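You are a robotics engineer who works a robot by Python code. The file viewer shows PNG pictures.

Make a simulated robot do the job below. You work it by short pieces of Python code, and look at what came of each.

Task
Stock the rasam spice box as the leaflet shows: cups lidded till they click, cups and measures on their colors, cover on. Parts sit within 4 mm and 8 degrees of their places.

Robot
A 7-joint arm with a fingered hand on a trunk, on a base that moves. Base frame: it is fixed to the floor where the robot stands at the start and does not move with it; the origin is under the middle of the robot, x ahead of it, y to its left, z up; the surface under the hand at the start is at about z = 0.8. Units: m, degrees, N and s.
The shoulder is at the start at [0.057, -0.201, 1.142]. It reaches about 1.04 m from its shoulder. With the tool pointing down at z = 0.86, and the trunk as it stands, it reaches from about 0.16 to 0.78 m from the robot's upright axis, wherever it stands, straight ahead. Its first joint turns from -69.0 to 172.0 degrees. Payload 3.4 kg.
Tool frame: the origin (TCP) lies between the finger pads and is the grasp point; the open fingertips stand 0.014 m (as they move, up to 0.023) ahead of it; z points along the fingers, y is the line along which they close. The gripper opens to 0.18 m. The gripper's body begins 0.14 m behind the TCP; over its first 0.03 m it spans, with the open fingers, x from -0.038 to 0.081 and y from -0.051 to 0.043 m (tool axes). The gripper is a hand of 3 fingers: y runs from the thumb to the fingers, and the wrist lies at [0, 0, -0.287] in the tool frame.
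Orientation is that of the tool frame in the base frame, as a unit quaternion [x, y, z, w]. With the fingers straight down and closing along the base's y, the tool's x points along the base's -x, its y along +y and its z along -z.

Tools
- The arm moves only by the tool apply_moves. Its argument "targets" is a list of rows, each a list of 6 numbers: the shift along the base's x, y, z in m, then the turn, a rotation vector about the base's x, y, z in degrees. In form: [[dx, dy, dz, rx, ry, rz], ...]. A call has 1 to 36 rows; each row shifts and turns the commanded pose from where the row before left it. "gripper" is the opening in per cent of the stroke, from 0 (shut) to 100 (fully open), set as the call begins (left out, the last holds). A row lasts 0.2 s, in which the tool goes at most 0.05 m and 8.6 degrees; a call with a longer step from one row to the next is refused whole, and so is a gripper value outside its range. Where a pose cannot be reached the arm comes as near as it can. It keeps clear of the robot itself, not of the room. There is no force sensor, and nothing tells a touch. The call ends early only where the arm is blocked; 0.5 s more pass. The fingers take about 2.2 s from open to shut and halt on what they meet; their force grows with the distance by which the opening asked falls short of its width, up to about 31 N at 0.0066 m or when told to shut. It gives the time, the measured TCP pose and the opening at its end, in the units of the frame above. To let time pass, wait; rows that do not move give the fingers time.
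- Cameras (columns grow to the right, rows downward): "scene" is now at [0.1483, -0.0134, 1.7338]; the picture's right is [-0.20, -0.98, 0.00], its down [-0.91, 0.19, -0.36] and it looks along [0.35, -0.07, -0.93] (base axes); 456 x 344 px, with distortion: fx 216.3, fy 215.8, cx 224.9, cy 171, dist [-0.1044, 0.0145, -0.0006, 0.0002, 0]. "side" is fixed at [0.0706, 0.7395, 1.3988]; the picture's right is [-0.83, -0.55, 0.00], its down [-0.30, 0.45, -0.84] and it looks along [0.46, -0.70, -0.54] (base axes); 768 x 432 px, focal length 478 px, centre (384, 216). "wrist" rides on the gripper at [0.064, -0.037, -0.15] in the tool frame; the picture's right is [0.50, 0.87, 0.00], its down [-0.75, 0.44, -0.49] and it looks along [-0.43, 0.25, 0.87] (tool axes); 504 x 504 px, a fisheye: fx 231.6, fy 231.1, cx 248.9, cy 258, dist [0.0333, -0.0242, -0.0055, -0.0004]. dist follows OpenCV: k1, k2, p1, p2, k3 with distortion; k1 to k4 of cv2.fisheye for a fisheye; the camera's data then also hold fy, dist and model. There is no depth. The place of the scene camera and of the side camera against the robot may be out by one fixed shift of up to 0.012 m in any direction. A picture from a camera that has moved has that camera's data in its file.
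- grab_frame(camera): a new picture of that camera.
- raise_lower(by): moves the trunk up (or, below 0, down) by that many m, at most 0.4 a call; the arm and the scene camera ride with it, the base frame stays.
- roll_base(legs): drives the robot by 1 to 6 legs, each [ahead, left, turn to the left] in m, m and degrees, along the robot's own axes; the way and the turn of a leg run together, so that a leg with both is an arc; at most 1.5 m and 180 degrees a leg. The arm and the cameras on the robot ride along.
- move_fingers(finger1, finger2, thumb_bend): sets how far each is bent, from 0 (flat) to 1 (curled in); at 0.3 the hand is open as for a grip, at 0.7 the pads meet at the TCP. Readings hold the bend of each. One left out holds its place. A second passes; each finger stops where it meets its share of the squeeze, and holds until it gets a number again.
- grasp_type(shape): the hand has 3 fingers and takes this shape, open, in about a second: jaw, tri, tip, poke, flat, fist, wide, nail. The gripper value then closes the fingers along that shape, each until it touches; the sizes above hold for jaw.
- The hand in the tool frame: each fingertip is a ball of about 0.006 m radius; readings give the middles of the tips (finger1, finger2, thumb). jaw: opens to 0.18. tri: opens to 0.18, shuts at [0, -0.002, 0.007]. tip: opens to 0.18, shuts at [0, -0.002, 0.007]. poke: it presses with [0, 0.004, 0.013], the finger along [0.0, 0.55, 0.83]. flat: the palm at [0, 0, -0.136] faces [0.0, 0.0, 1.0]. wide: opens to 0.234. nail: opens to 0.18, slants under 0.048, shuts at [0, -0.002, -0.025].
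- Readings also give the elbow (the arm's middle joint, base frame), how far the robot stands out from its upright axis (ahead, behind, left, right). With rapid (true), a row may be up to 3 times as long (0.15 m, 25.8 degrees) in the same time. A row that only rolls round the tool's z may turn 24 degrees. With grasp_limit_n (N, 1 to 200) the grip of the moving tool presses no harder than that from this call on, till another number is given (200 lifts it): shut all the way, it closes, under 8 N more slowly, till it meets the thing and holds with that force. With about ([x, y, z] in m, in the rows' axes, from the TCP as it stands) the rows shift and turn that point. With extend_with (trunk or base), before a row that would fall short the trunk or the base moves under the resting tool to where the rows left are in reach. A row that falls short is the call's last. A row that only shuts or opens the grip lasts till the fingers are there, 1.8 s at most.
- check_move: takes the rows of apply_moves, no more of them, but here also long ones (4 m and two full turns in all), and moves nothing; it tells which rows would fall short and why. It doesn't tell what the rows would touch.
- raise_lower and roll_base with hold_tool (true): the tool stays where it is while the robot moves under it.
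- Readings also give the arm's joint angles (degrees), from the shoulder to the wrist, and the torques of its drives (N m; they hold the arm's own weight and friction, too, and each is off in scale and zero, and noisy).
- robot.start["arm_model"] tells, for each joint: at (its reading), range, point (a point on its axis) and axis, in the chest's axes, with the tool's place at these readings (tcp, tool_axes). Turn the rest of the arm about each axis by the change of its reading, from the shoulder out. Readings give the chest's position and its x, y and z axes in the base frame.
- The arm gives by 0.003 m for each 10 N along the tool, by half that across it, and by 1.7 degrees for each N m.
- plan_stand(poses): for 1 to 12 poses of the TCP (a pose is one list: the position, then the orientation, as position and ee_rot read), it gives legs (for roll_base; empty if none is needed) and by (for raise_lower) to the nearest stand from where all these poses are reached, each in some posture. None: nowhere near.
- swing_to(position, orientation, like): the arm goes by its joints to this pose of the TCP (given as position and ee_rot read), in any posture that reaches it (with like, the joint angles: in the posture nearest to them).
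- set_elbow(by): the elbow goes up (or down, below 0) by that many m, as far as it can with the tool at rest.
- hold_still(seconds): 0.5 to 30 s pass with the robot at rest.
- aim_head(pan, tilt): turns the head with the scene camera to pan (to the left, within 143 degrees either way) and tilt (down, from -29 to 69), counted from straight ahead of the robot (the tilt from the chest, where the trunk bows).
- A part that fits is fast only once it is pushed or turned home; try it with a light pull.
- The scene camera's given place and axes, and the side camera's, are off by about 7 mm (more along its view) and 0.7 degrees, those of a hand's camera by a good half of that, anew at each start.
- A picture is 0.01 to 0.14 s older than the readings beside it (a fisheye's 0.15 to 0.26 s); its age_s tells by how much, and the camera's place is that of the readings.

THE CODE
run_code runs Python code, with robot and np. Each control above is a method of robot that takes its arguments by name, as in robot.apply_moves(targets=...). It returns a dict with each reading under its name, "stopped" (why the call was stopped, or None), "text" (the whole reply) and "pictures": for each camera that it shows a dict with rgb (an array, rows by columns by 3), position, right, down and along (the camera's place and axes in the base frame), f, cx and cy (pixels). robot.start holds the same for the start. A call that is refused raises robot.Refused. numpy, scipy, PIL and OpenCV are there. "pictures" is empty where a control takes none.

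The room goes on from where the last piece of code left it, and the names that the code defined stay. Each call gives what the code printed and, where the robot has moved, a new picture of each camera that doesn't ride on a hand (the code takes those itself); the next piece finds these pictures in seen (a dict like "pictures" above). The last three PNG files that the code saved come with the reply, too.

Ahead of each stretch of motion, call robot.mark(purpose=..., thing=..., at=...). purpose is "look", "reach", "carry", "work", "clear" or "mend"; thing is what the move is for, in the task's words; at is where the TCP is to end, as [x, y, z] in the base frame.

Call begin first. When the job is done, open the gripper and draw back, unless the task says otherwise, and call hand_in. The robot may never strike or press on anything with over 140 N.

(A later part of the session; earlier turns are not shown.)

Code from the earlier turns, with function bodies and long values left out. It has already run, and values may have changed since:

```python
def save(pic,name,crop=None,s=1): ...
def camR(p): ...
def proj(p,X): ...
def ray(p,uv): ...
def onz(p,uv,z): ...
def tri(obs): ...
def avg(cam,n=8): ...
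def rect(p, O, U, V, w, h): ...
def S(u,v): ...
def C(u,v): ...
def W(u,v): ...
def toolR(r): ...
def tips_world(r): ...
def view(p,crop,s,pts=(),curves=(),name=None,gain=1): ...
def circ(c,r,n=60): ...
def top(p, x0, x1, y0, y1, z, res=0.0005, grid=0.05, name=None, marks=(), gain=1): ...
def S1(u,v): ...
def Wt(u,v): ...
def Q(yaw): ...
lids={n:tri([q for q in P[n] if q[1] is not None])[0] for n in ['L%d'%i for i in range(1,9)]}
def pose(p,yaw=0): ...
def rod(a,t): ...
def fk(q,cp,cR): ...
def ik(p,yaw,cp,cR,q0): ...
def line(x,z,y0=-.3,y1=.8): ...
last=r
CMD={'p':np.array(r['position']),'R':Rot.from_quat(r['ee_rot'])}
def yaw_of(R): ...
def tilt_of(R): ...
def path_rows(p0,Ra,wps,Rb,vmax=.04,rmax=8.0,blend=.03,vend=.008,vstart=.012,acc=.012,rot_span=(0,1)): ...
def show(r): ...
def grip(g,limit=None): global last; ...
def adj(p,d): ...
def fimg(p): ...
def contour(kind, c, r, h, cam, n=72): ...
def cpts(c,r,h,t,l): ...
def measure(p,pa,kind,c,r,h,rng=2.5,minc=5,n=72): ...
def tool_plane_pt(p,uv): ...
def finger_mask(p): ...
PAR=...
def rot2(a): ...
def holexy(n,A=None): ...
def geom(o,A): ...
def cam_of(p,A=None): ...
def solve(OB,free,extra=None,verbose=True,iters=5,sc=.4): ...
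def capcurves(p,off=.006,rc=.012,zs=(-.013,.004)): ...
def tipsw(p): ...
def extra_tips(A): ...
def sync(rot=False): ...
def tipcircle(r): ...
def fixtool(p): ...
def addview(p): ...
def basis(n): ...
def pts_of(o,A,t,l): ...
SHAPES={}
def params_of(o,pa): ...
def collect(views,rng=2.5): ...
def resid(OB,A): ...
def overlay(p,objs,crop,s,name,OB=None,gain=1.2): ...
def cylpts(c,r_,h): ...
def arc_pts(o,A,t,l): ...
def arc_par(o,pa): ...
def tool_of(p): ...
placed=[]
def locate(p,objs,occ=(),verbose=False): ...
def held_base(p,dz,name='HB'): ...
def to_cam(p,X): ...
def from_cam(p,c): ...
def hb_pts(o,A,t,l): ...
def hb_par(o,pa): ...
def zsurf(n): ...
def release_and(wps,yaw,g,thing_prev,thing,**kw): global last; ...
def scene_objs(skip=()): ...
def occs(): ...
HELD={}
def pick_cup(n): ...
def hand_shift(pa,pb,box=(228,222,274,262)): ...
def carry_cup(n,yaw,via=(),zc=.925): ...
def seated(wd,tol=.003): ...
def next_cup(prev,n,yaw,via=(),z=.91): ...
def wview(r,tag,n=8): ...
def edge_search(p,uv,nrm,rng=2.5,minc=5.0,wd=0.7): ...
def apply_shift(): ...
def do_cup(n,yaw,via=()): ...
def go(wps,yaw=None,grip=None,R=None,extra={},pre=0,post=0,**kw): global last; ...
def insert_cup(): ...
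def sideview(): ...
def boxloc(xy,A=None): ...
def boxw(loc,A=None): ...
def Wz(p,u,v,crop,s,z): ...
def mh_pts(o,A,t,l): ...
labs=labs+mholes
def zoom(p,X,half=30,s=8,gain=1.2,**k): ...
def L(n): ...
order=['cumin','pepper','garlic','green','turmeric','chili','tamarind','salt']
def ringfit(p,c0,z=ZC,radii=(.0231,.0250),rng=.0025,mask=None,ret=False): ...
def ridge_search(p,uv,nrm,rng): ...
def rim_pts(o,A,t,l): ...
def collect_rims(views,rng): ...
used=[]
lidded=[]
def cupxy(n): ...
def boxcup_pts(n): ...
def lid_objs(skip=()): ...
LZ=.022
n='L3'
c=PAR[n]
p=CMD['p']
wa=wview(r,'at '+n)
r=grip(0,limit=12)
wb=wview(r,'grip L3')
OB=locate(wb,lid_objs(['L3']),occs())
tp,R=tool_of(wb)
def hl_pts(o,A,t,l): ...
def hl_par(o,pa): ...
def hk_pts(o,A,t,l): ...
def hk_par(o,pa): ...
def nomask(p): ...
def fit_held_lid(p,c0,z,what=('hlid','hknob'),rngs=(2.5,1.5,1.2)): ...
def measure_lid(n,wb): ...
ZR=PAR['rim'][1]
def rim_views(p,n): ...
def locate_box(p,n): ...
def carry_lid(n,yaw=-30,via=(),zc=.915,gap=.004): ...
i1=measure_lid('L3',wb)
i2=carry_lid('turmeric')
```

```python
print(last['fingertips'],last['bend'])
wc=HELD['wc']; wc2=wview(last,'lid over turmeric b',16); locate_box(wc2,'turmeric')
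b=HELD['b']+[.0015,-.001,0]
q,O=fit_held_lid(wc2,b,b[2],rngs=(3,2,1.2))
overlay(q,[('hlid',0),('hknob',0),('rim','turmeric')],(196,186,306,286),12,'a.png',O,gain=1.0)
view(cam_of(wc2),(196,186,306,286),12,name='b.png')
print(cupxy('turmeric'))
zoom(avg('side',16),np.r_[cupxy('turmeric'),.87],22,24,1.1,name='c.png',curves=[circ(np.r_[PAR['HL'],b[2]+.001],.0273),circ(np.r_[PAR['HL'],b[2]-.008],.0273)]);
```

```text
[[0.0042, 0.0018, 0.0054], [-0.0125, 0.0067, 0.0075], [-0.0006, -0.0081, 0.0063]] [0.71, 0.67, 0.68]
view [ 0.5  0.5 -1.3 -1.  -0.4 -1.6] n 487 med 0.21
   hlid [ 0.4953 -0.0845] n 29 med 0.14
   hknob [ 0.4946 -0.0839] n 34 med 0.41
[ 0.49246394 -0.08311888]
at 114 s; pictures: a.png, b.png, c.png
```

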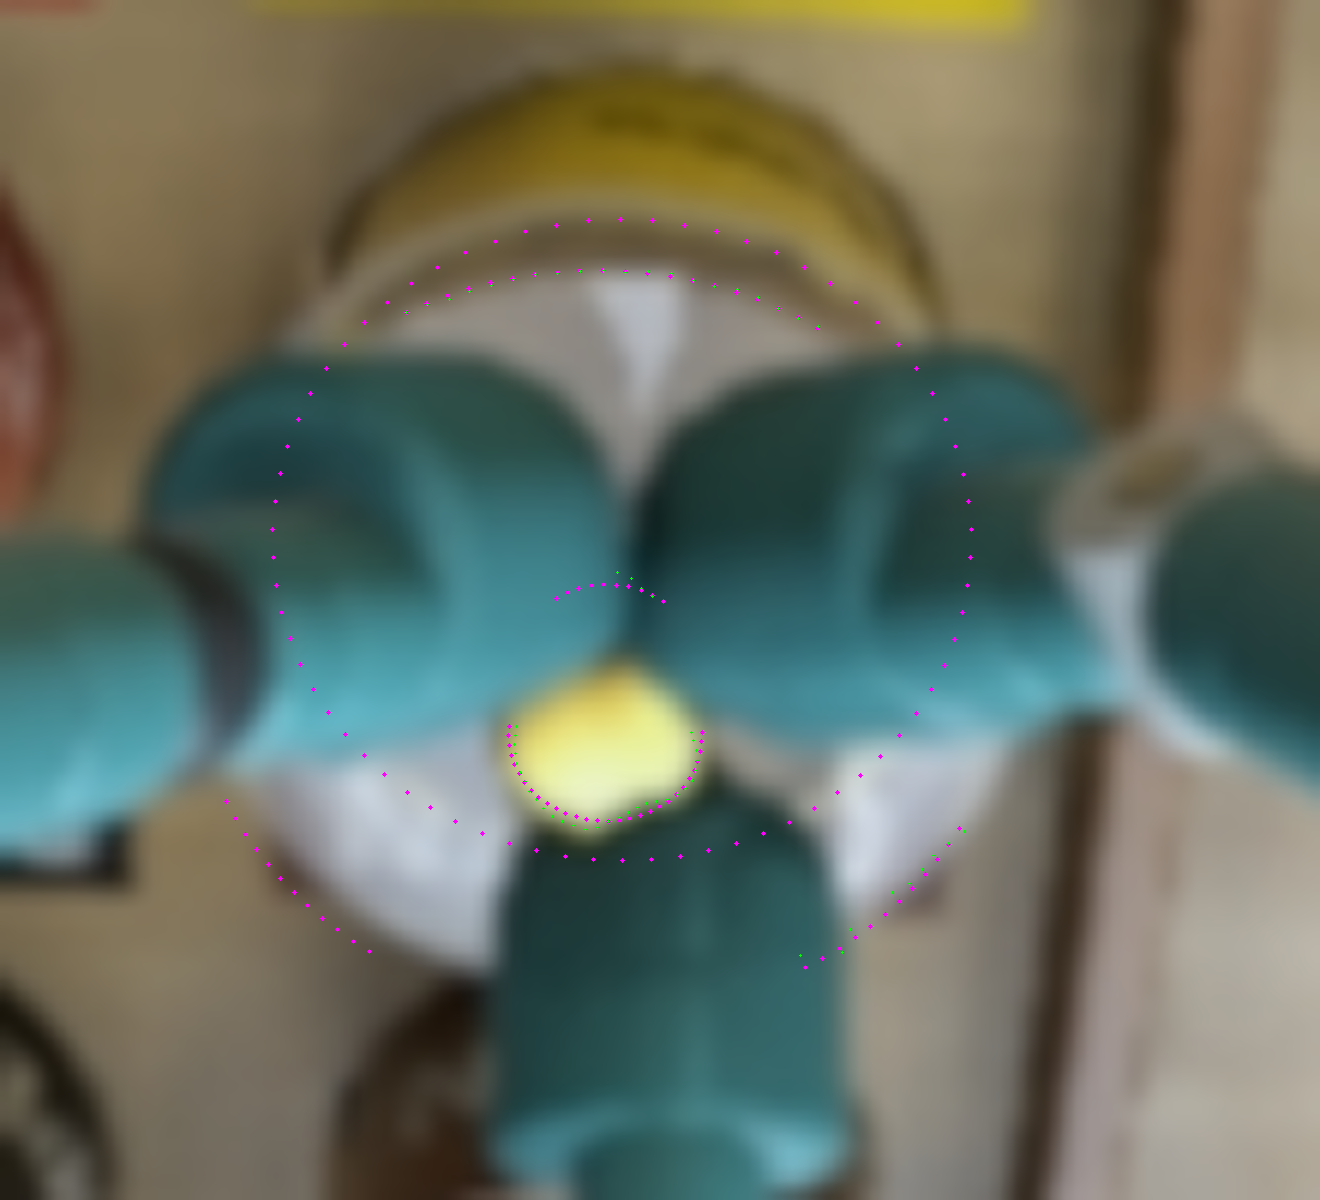

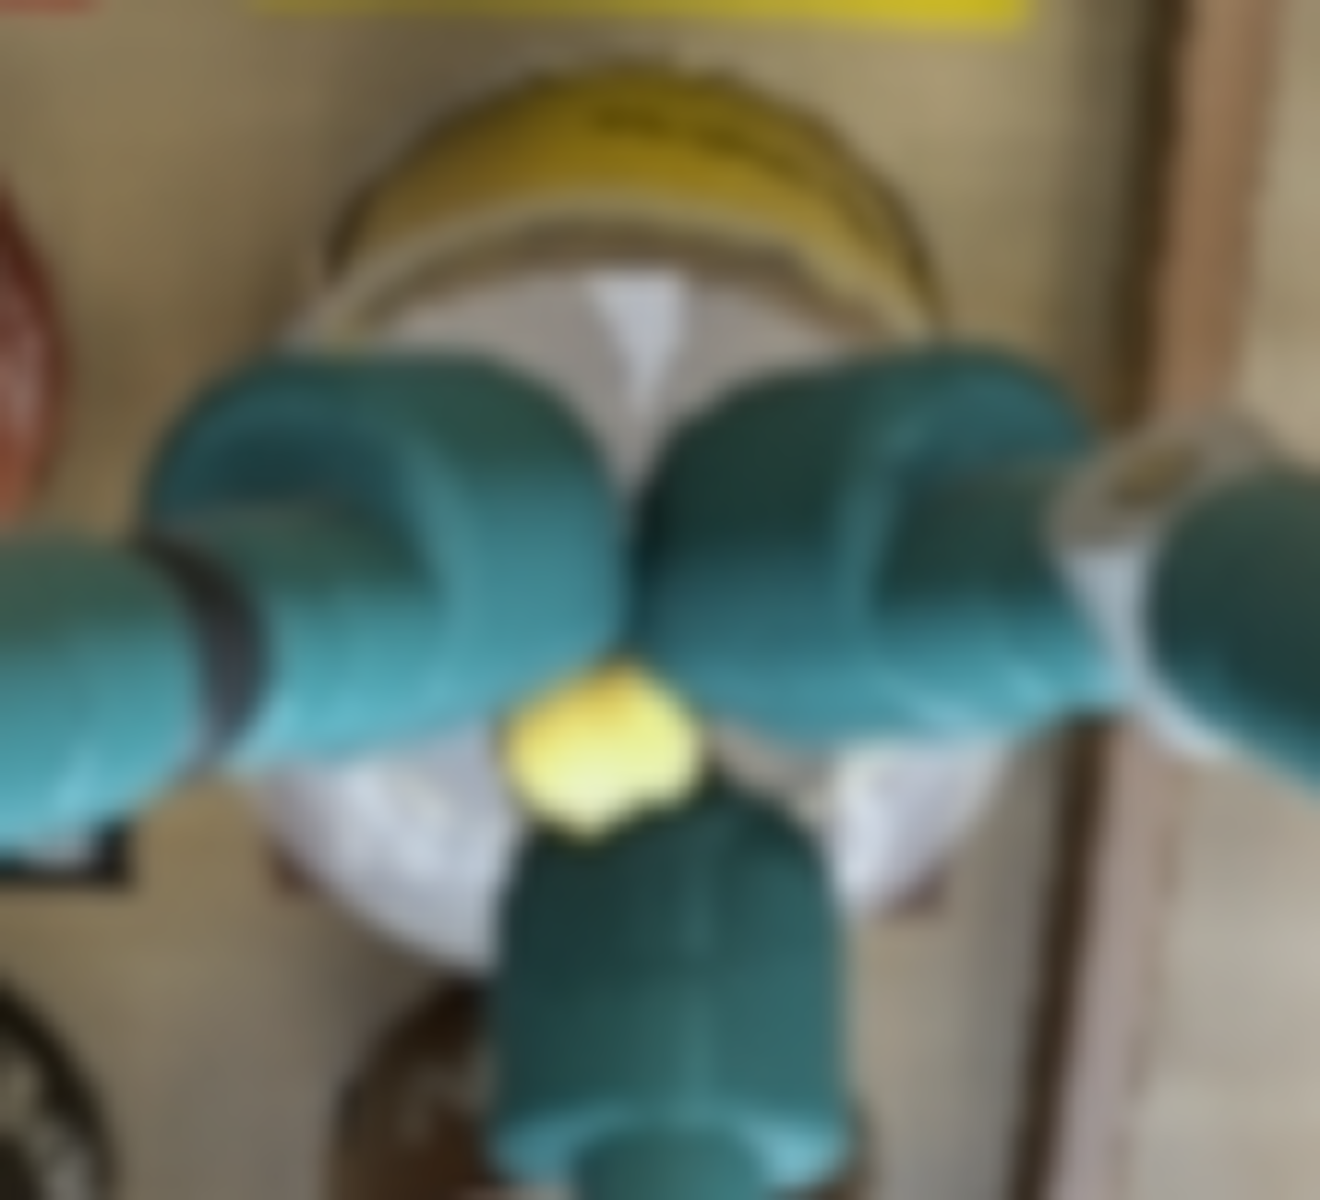

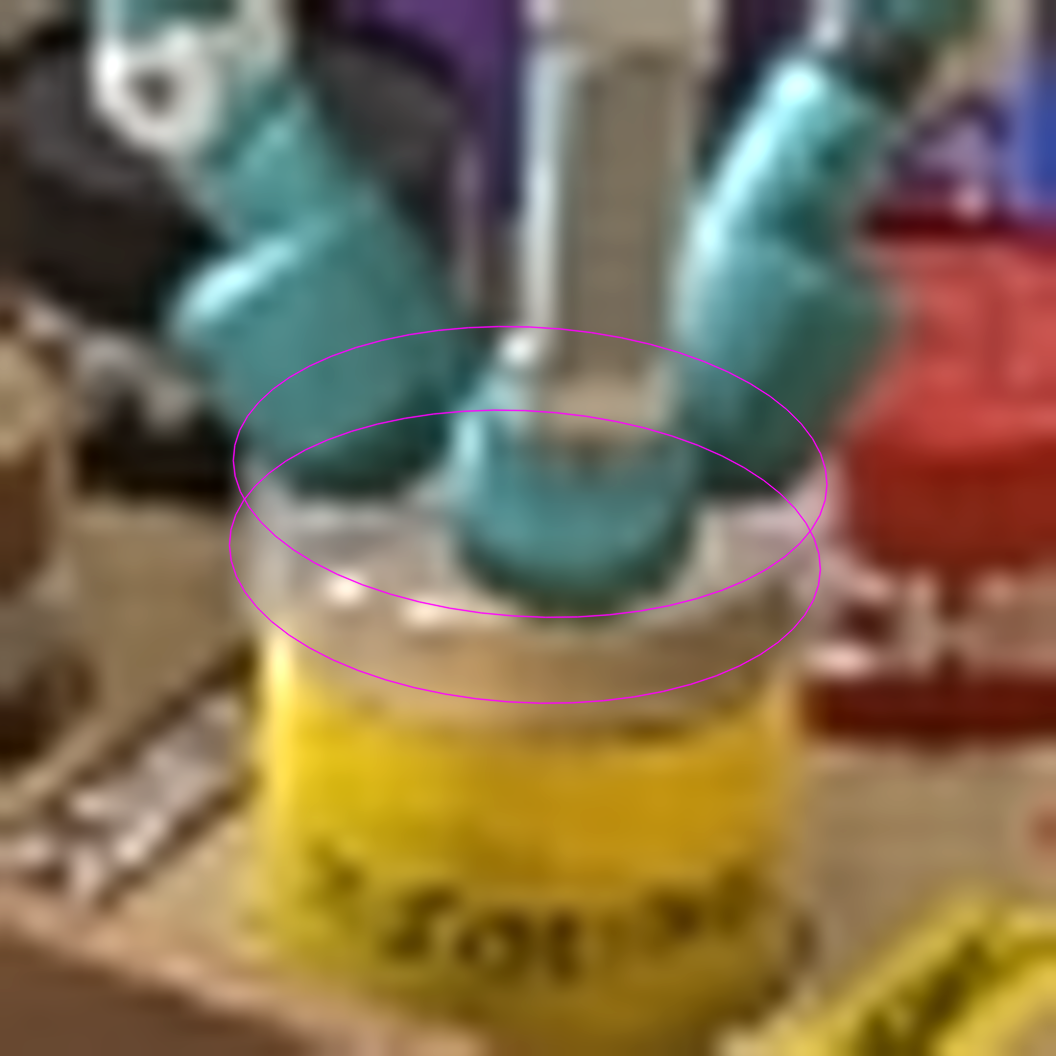

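```python
PAR['HLr']=np.array([.0268])
def hl_pts(o,A,t,l): v=A['HL']; return cpts(np.r_[v,A['HLz'][0]],A['HLr'][0],0,t,0*t)
def hl_par(o,pa):
    d=pa['position'][:2]-PAR['HL']; a=np.arctan2(d[1],d[0]); t=a+np.radians(np.r_[np.linspace(-32,32,20),np.linspace(110,140,12),-np.linspace(110,140,12)]); return t,0*t
SHAPES['hlid']=(hl_pts,hl_par)
for p,c0,zs in ((wb,[.4665,.0123],[zsurf('L3')+.009]),(wc2,[.494,-.084],[b[2]+.0012,b[2]-.001])):
  for z in zs:
    q=nomask(p); PAR['HL']=np.array(c0); PAR['HLz']=np.array([z]); PAR['HLr']=np.array([.0268])
    for rng in (3,2,1.2):
        O=collect([(q,[('hlid',0)])],rng); solve(O,['HL','HLr'],verbose=0)
    print(p['tag'],z,PAR['HL'].round(4),PAR['HLr'].round(4),len(O[0][2]),np.median(np.abs(resid(O,PAR)[0])))
overlay(q,[('hlid',0)],(196,186,306,286),10,'a.png',O,gain=1.0);
```

```text
grip L3#38 0.8210412985884148 [0.466  0.0123] [0.0269] 42 0.10001225146429728
lid over turmeric b#40 0.8761731476650124 [ 0.4939 -0.0836] [0.0263] 43 0.2732239924701737
lid over turmeric b#40 0.8739731476650124 [ 0.495  -0.0836] [0.0266] 43 0.2558735505584785
at 114 s; pictures: a.png
```

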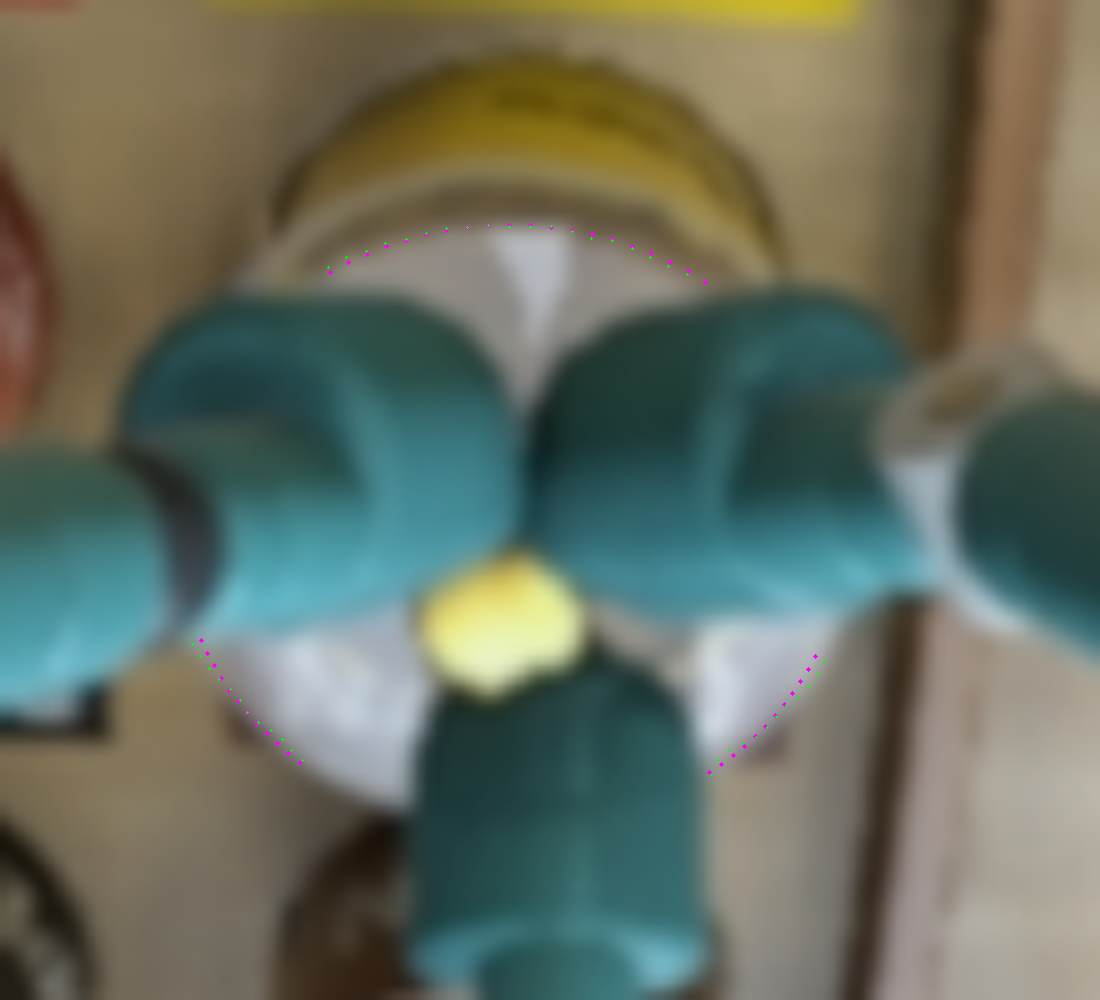

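```python
d=np.array([-.0019,.0006]); p=CMD['p'].copy()
r=go([p+np.r_[d,-.0005],np.r_[p[:2]+d,.880]],vend=.003,vstart=.002,vmax=.004,acc=.002,blend=.0005,post=1)
robot.mark(purpose='work',thing='lid on the turmeric cup',at=[float(CMD['p'][0]),float(CMD['p'][1]),.879])
def look_lid(tag,n,name='a.png'):
    w=wview(last,tag); locate_box(w,n); tp,R=tool_of(w); print('tool',tp.round(4),'true-cmd',np.round((tp-CMD['p'])*1000,1),'tips',last['fingertips'])
    i1=overlay(nomask(w),[('rim',n)],(196,180,306,286),7,None,gain=1.1)
    i2=zoom(avg('side',12),np.r_[cupxy(n),.86],23,16,1.1)
    save(np.hstack([i1[:736],i2]),name); return w
w=look_lid('lid on','turmeric')
```

```text
t 115.4 pos [0.4867, -0.0783, 0.881] err mm [-1.5  3.2  1. ] yaw -29.9 tilt [ 0.3 -0.2] w 0.0108 stopped None
   q [94.4, 78.9, -82.7, 124.6, 91.6, -94.3, -13.5] tau [12.81, 2.78, 7.41, 0.18, -1.04, -0.44, -0.27] base [-0.0005, 0.3108, 1.0]
view [-0.  -0.3  0.4 -0.7 -1.  -1.2] n 475 med 0.20
tool [ 0.4873 -0.0801  0.8795] true-cmd [-0.8  1.5 -0.5] tips [[0.0027, 0.0019, 0.0055], [-0.0121, 0.0071, 0.0059], [-0.0006, -0.0081, 0.0063]]
at 115 s; pictures: scene, side, a.png
```

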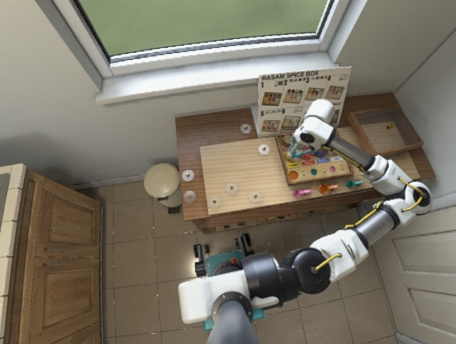

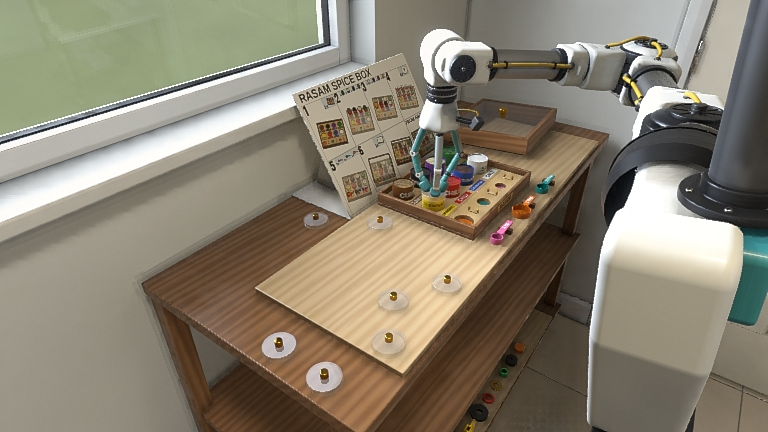

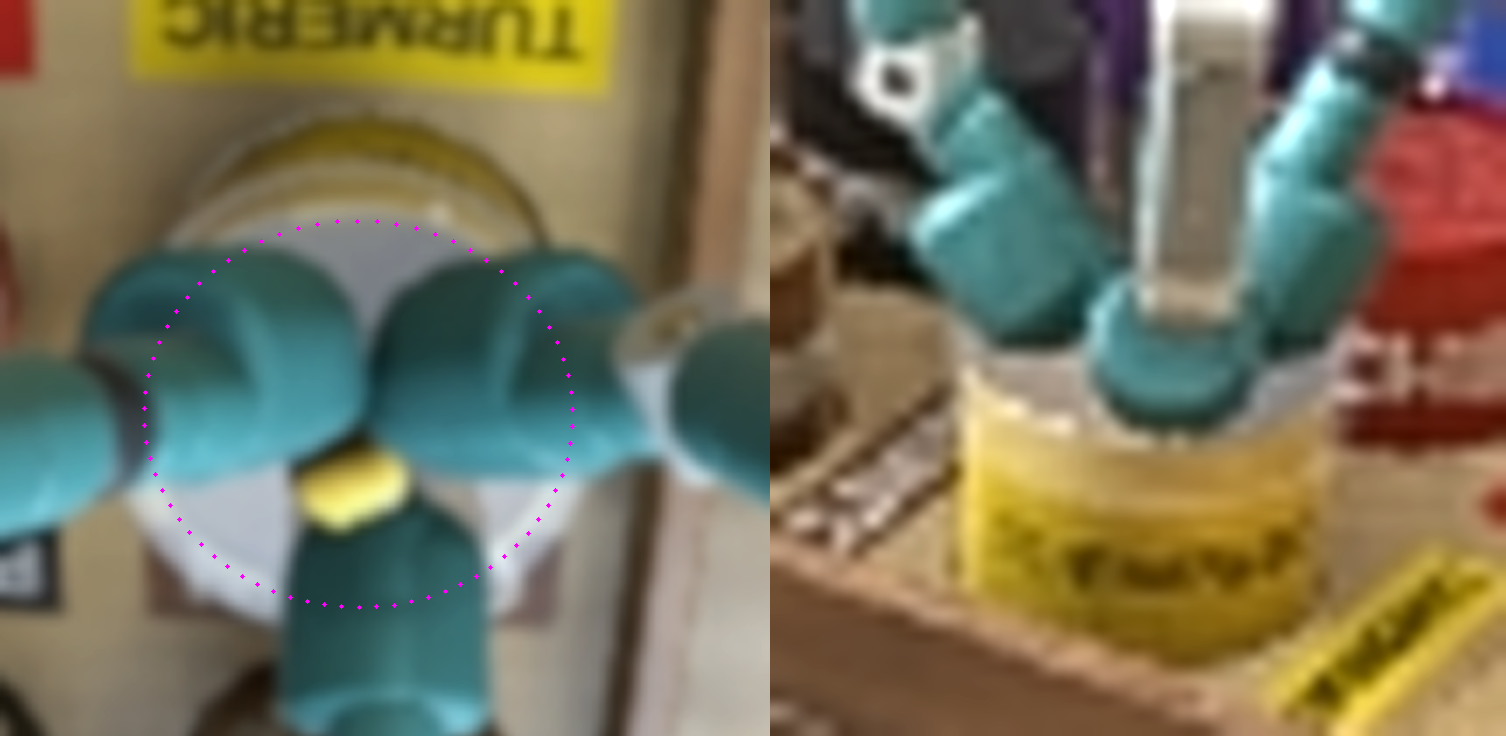

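```python
r=go(CMD['p']+[0,0,-.007],vstart=.003,vend=.003,vmax=.003,post=1)
w_p=look_lid('lid pressed','turmeric')
```

```text
t 116.4 pos [0.4876, -0.0789, 0.88] err mm [-0.6  2.6  7. ] yaw -30.1 tilt [ 0.41 -0.23] w 0.0119 stopped None
   q [94.0, 79.0, -82.8, 124.6, 91.2, -93.9, -13.6] tau [8.34, 2.04, 3.76, -0.98, -0.31, -0.18, -0.19] base [-0.0005, 0.3108, 1.0]
view [ 0.3  0.4  0.8 -0.4 -0.8 -1.1] n 459 med 0.20
tool [ 0.4871 -0.0799  0.8785] true-cmd [-1.1  1.6  5.5] tips [[0.0027, 0.0019, 0.0055], [-0.0121, 0.0071, 0.0059], [-0.0006, -0.0081, 0.0063]]
at 116 s; pictures: scene, side, a.png
```

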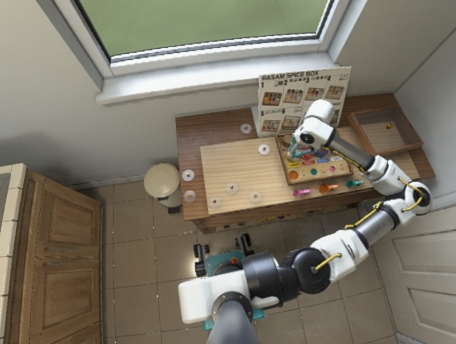

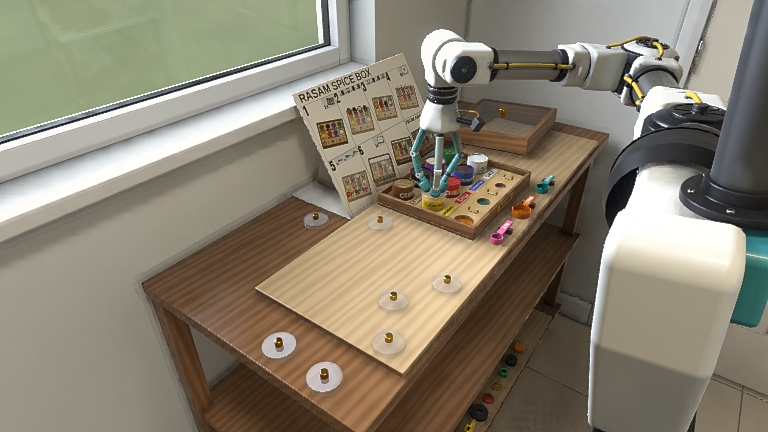

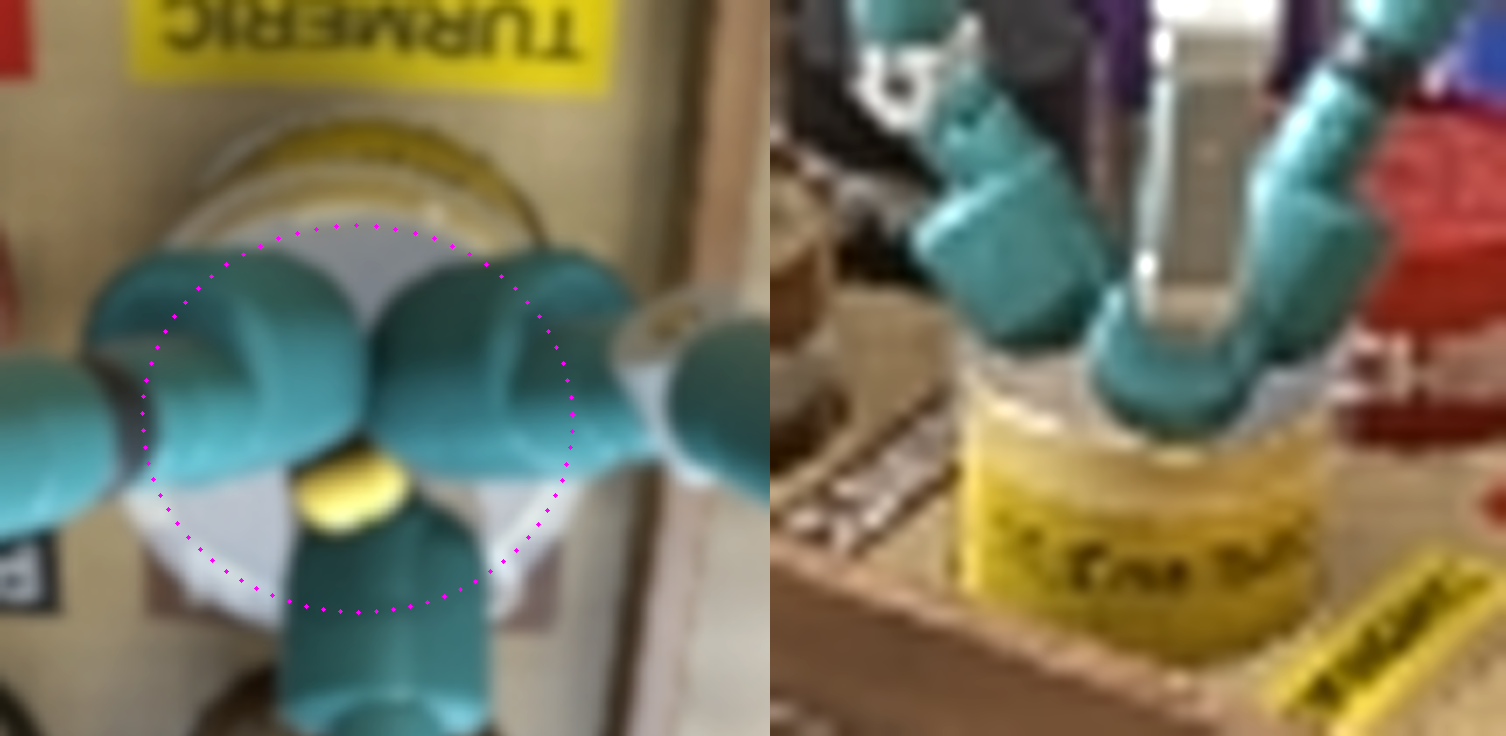

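```python
r=go(np.r_[CMD['p'][:2],.885],vstart=.004,vend=.003,vmax=.005,post=1)
w_u=look_lid('lid pulled','turmeric')
a=view(w_p,(206,186,296,236),14,gain=1.4); b_=view(w_u,(206,186,296,236),14,gain=1.4); save(np.vstack([a,b_]),'b.png')
```

```text
t 117.7 pos [0.4867, -0.0806, 0.8828] err mm [-1.5  0.9 -2.2] yaw -30.1 tilt [ 0.16 -0.28] w 0.0101 stopped None
   q [94.4, 79.0, -82.2, 124.5, 92.1, -94.8, -13.6] tau [15.44, 0.73, 9.41, 0.19, -0.87, -0.33, -0.18] base [-0.0004, 0.3107, 1.0]
view [-1.1 -0.7  2.   0.2 -0.5 -1.1] n 456 med 0.20
tool [ 0.4871 -0.0821  0.8825] true-cmd [-1.1 -0.6 -2.5] tips [[0.0027, 0.0019, 0.0055], [-0.0127, 0.0065, 0.0059], [-0.0005, -0.0106, 0.0067]]
at 118 s; pictures: scene, side, a.png, b.png
```

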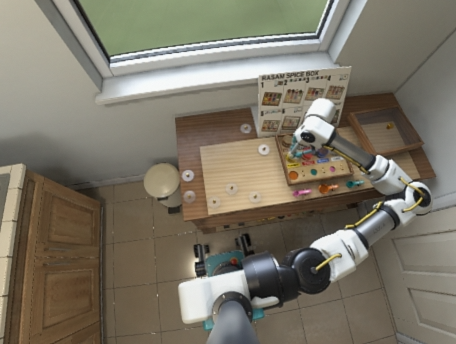

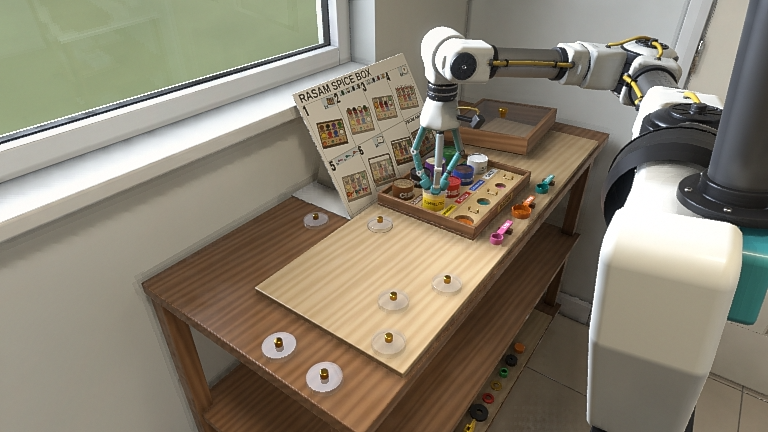

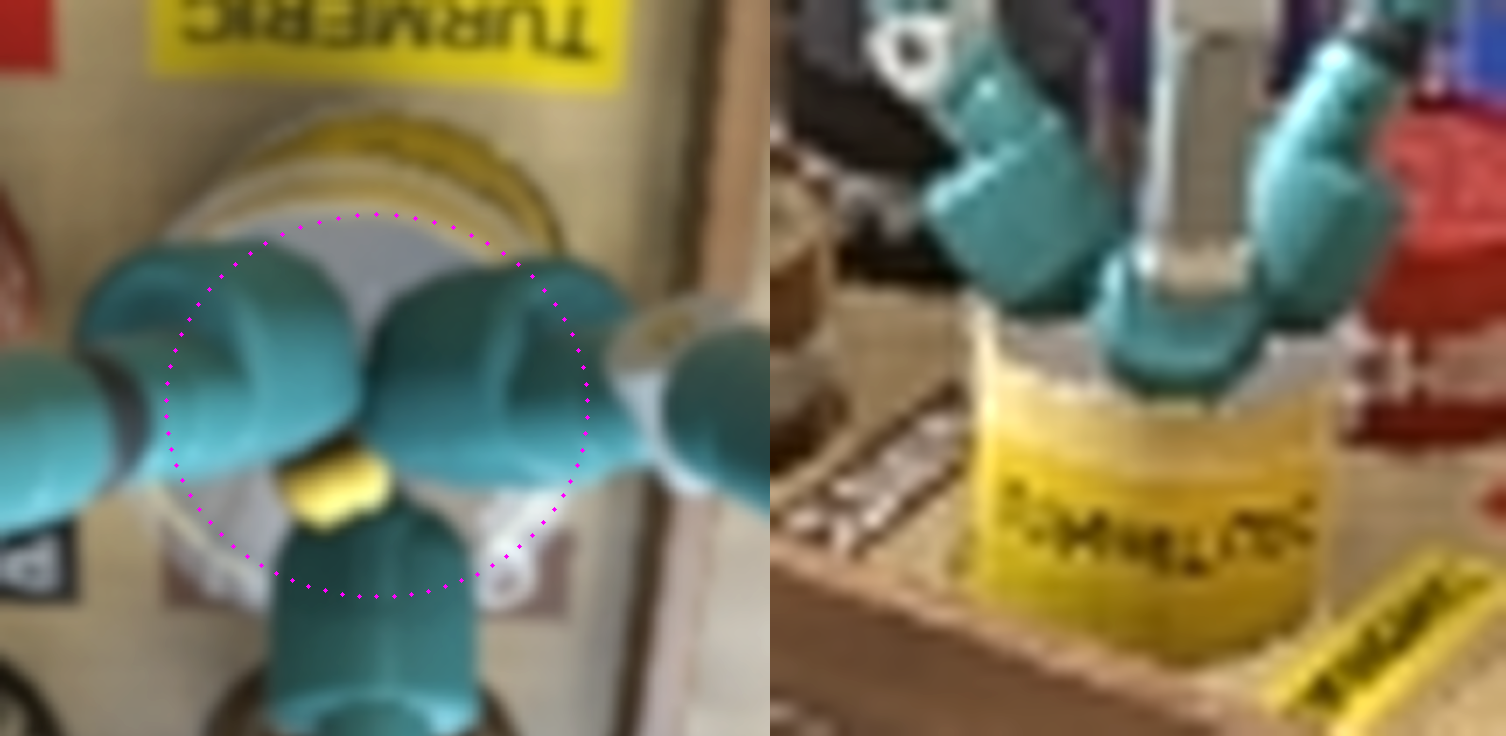

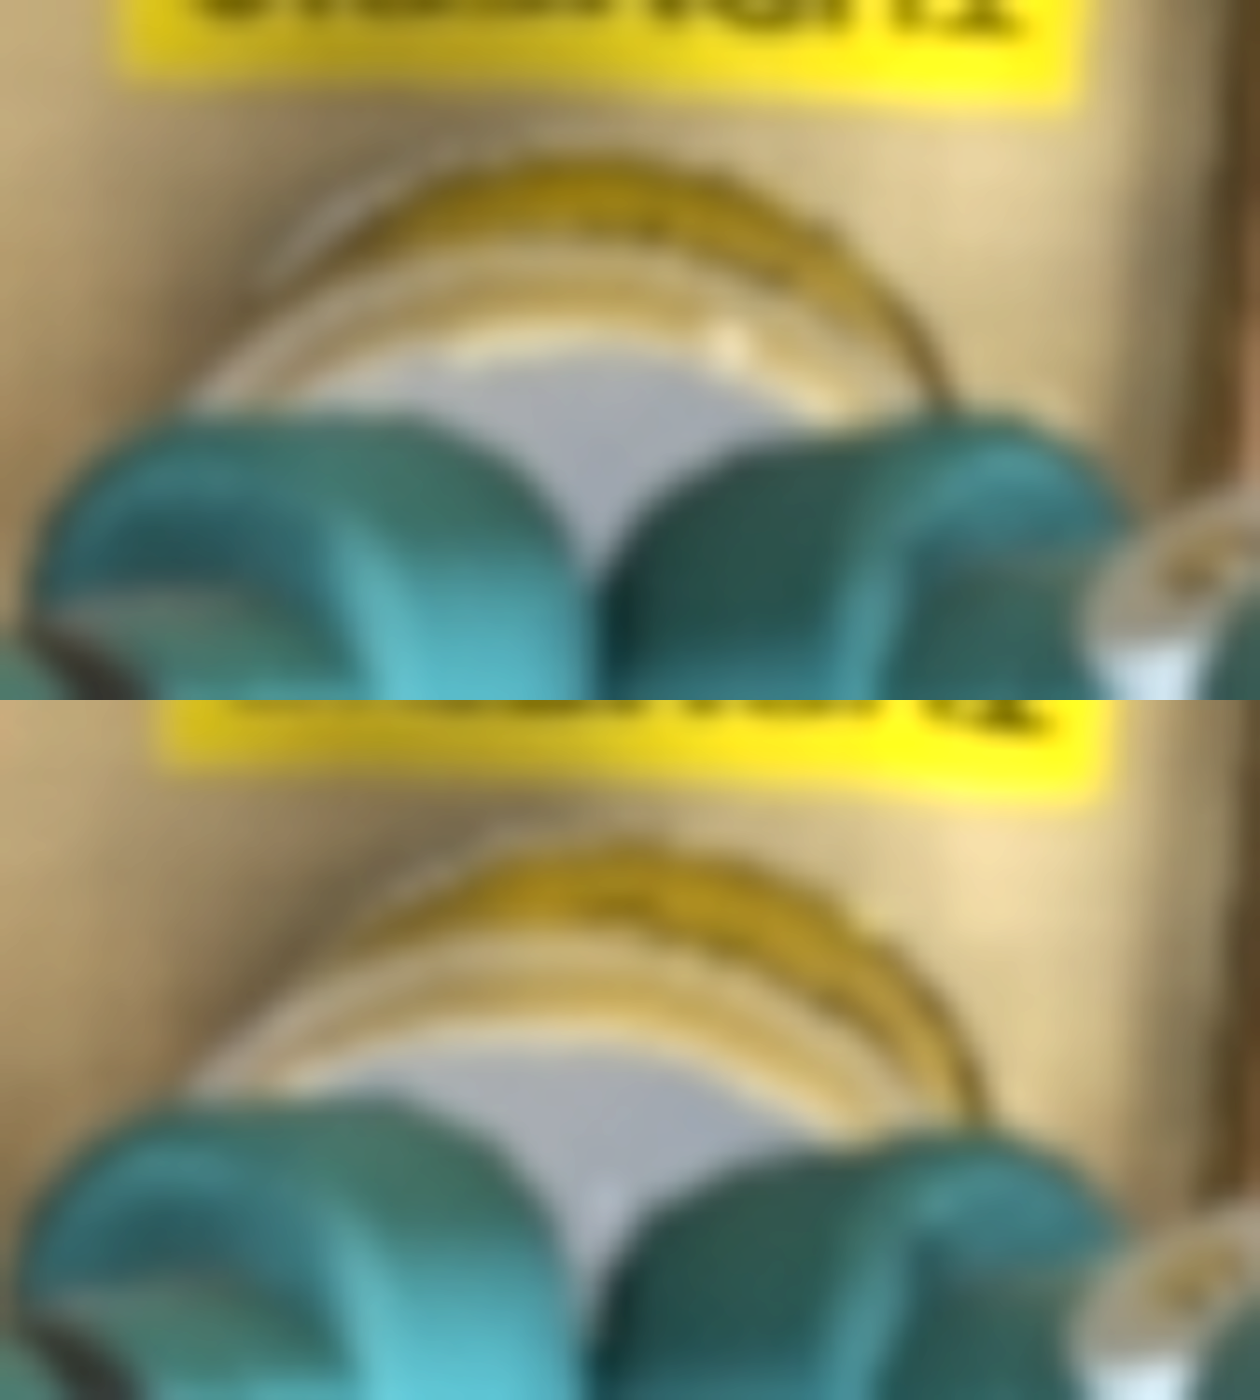

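```python
r=go(np.r_[CMD['p'][:2],.878],vstart=.004,vend=.003,vmax=.004)
lidded.append('turmeric')
LZ=.0232
def next_lid(n,yaw=-30,via=(),z=.91,corr=(0,0)):
    p=CMD['p']; c=PAR[n]+np.array(corr)
    r=release_and([[p[0],p[1],z]]+[[v[0],v[1],z] for v in via]+[[c[0],c[1],z],[c[0],c[1],zsurf(n)+LZ]],yaw,15,'lid','lid',vend=.003,vstart=.008,acc=.009,rot_span=(.15,.75),blend=.02)
    wa=wview(r,'at '+n); OB=locate(wa,lid_objs(),occs()); e=tool_of(wa)[0]-np.r_[PAR[n],zsurf(n)]; print('tool - lid',np.round(e*1000,1))
    overlay(wa,lid_objs(),(100,100,400,340),4,'a.png',OB); return e
e=next_lid('L2',corr=(.0008,-.001))
view(cam_of(avg('side')),(380,135,500,225),9,name='b.png',gain=1.2);
```

```text
t 118.7 pos [0.4859, -0.0777, 0.8802] err mm [-2.3  3.8  2.2] yaw -30.0 tilt [ 0.27 -0.31] w 0.0106 stopped None
   q [93.9, 78.9, -82.4, 124.7, 91.5, -94.3, -13.4] tau [12.41, 1.89, 7.23, -0.64, -0.96, -0.23, -0.28] base [-0.0005, 0.3109, 1.0]
t 122.8 pos [0.5599, 0.0288, 0.8385] err mm [-1.8  1.1  3.3] yaw -30.0 tilt [ 0.27 -0.31] w 0.0273 stopped None
   q [93.3, 60.6, -87.8, 116.7, 87.2, -90.1, -3.1] tau [15.82, 0.6, 5.84, 0.26, -0.44, 0.05, -0.26] base [-0.0004, 0.3107, 1.0]
view [-0.2 -0.7  1.1 -1.3 -0.2 -1. ] n 236 med 0.21
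tool - lid [-0.9 -0.3 24.2]
at 123 s; pictures: scene, side, a.png, b.png
```

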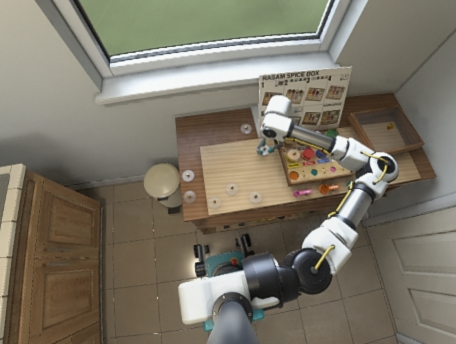

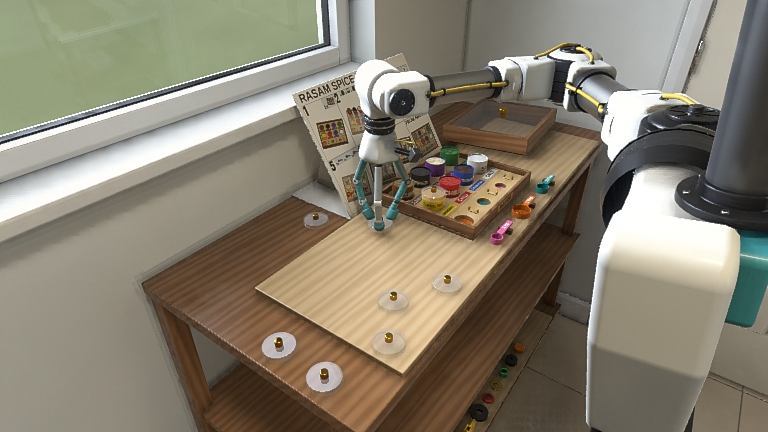

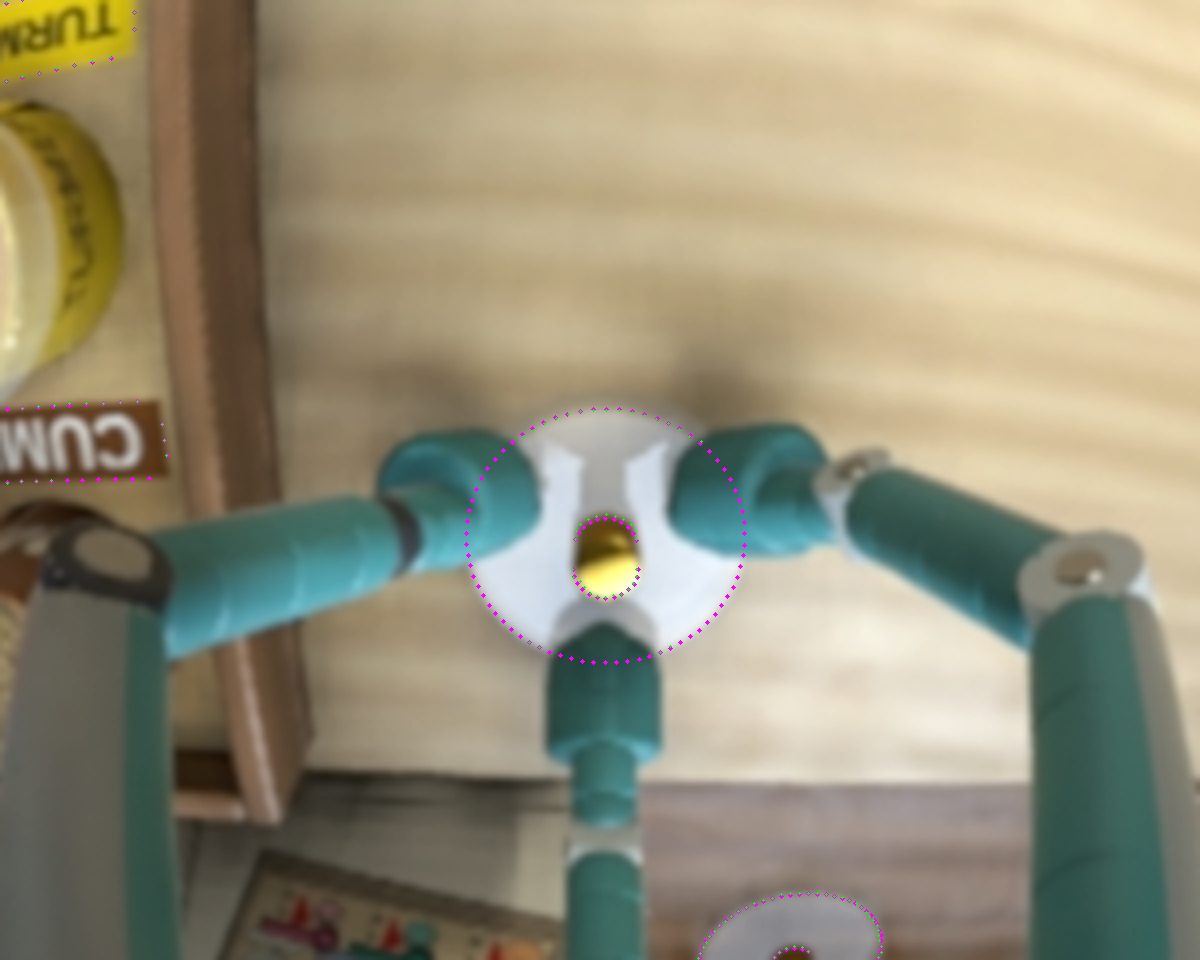

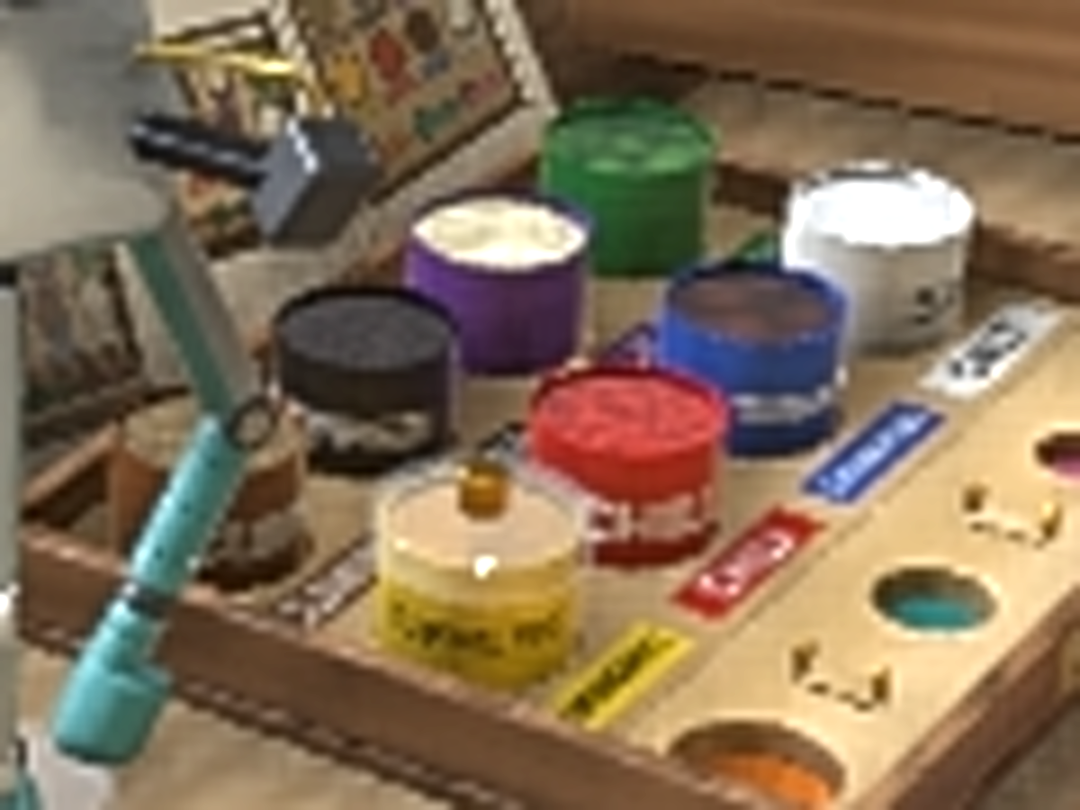

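```python
def fit_held_lid(p,c0,z,what=('hlid',),rngs=(3,2,1.2),free_r=True):
    PAR['HL']=np.array(c0[:2]); PAR['HK']=np.array(c0[:2]); PAR['HLz']=np.array([z]); PAR['HLr']=np.array([.0267]); q=nomask(p); O=[]
    for k in what:
        nm={'hlid':['HL','HLr'],'hknob':['HK']}[k]
        for rng in rngs:
            OH=collect([(q,[(k,0)])],rng); solve(OH,nm if rng<2.5 else nm[:1],verbose=0,iters=3)
        O+=OH; print('  ',k,[PAR[a].round(4) for a in nm],'n',len(OH[0][2]),'med %.2f'%np.median(np.abs(resid(OH,PAR)[0])))
    return q,O
def hk_pts(o,A,t,l): v=A['HK']; return cpts(np.r_[v,A['HLz'][0]+.010],.006,.0098,t,l)
def hk_par(o,pa):
    d=pa['position'][:2]-PAR['HK']; a=np.arctan2(d[1],d[0]); t1=a+np.radians(np.r_[np.linspace(85,150,14),np.linspace(210,275,14)]); return t1,0*t1
SHAPES['hknob']=(hk_pts,hk_par)
LT=.0092; TD=.0148   # lid top over its skirt's foot; lid top under the TCP
def pick_lid(n,g=4.5):
    global last
    last=robot.apply_moves(targets=[[0.]*6]*2,gripper=g,grasp_limit_n=25); r=last; show(r)
    wb=wview(r,'grip '+n); locate(wb,lid_objs([n]),occs()); tp,R=tool_of(wb)
    c,rad=tipcircle(r); X=tp+R@np.r_[c,0]; z=zsurf(n)+LT; print('   tips',r['fingertips'],'centre',np.round(c*1000,1),'r %.1f'%(rad*1000),'by tips',X[:2].round(4),'dz %.1f'%((tp[2]-z)*1000))
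    q,O=fit_held_lid(wb,X,z,what=('hlid','hknob')); ctr=np.r_[PAR['HL'],z]; off=R.T@(ctr-tp); off[2]=TD
    HELD.clear(); HELD.update(lid=n,w=wb,off=off); used.append(n)
    return overlay(q,[('hlid',0),('hknob',0)],(196,186,306,281),6,None,O,gain=1.1)
def carry_lid(n,yaw=-30,via=(),zc=.915,gap=.004,corr=(0,0)):
    HELD['n']=n; off=Q(yaw).as_matrix()@HELD['off']; h=cupxy(n); tgt=np.r_[h+corr,ZR+gap+LT]-off; p=CMD['p']
    robot.mark(purpose='carry',thing='lid for the '+n+' cup',at=[float(tgt[0]),float(tgt[1]),.879])
    r=go([[p[0],p[1],zc]]+[[v[0],v[1],zc] for v in via]+[[tgt[0],tgt[1],zc],tgt],yaw=yaw,vend=.003,vstart=.008,rot_span=(.2,.8),blend=.022,acc=.009,post=1)
    wc=wview(r,'lid over '+n); OB=locate_box(wc,n); tp,R=tool_of(wc)
    b0=tp+R@HELD['off']; c,rad=tipcircle(r); bt=tp+R@np.r_[c,TD]
    q,O=fit_held_lid(wc,b0,b0[2],what=('hlid','hknob'))
    print('true-cmd',np.round((tp-CMD['p'])*1000,1),'tips r %.1f'%(rad*1000),'gap %.1f'%((b0[2]-LT-ZR)*1000))
    print('delta by table',np.round((h-b0[:2])*1000,1),'tips',np.round((h-bt[:2])*1000,1),'disc',np.round((h-PAR['HL'])*1000,1),'knob',np.round((h-PAR['HK'])*1000,1))
    HELD.update(d=h-PAR['HL'],wc=wc,zerr=tp[2]-CMD['p'][2])
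    overlay(wc,lid_objs([HELD['lid']])+[('rim',m) for m in order],(60,60,440,360),3,'a.png',OB)
    return overlay(q,[('hlid',0),('hknob',0),('rim',n)],(196,186,306,281),6,None,O,gain=1.2)
i1=pick_lid('L2'); i2=carry_lid('cumin',corr=(.0005,-.001)); save(np.hstack([i1,i2]),'b.png')
zoom(avg('side'),np.r_[cupxy('cumin'),.87],25,16,1.2,name='c.png');
```

```text
t 123.9 pos [0.5595, 0.0292, 0.836] err mm [-2.2  1.5  0.8] yaw -30.0 tilt [ 0.3 -0.2] w 0.015 stopped None
   q [93.2, 60.6, -87.8, 116.6, 87.1, -89.9, -3.1] tau [16.98, 1.47, 7.17, 1.88, -0.7, -0.12, -0.28] base [-0.0006, 0.3108, 1.0]
view [-0.7  1.6 -0.2  0.8 -0.2  0.7] n 199 med 0.19
   tips [[0.0094, 0.0039, 0.0056], [-0.009, 0.0045, 0.0057], [-0.001, -0.0106, 0.005]] centre [ 0.1 -0.4] r 10.3 by tips [0.5604 0.0283] dz 14.7
   hlid [array([0.5605, 0.0288]), array([0.0269])] n 44 med 0.10
   hknob [array([0.5611, 0.0287])] n 27 med 0.31
t 126.4 pos [0.5734, -0.0835, 0.8917] err mm [0.2 2.8 0.7] yaw -30.0 tilt [ 0.19 -0.17] w 0.0156 stopped None
   q [97.8, 68.0, -85.1, 107.9, 91.4, -95.3, -19.2] tau [17.86, 0.83, 8.86, 0.6, -0.87, -0.18, -0.22] base [-0.0005, 0.3108, 1.0]
view [ 0.1  0.9  0.1  0.1 -0.   0.1] n 392 med 0.19
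   hlid [array([ 0.5745, -0.0856]), array([0.0272])] n 42 med 0.31
   hknob [array([ 0.5752, -0.0843])] n 27 med 0.16
true-cmd [-0.2  0.9 -1.2] tips r 9.4 gap 2.8
delta by table [-0.4  0.1] tips [-0.9 -1.1] disc [-1.9  0.5] knob [-2.6 -0.8]
at 126 s; pictures: scene, side, a.png, b.png, c.png
```

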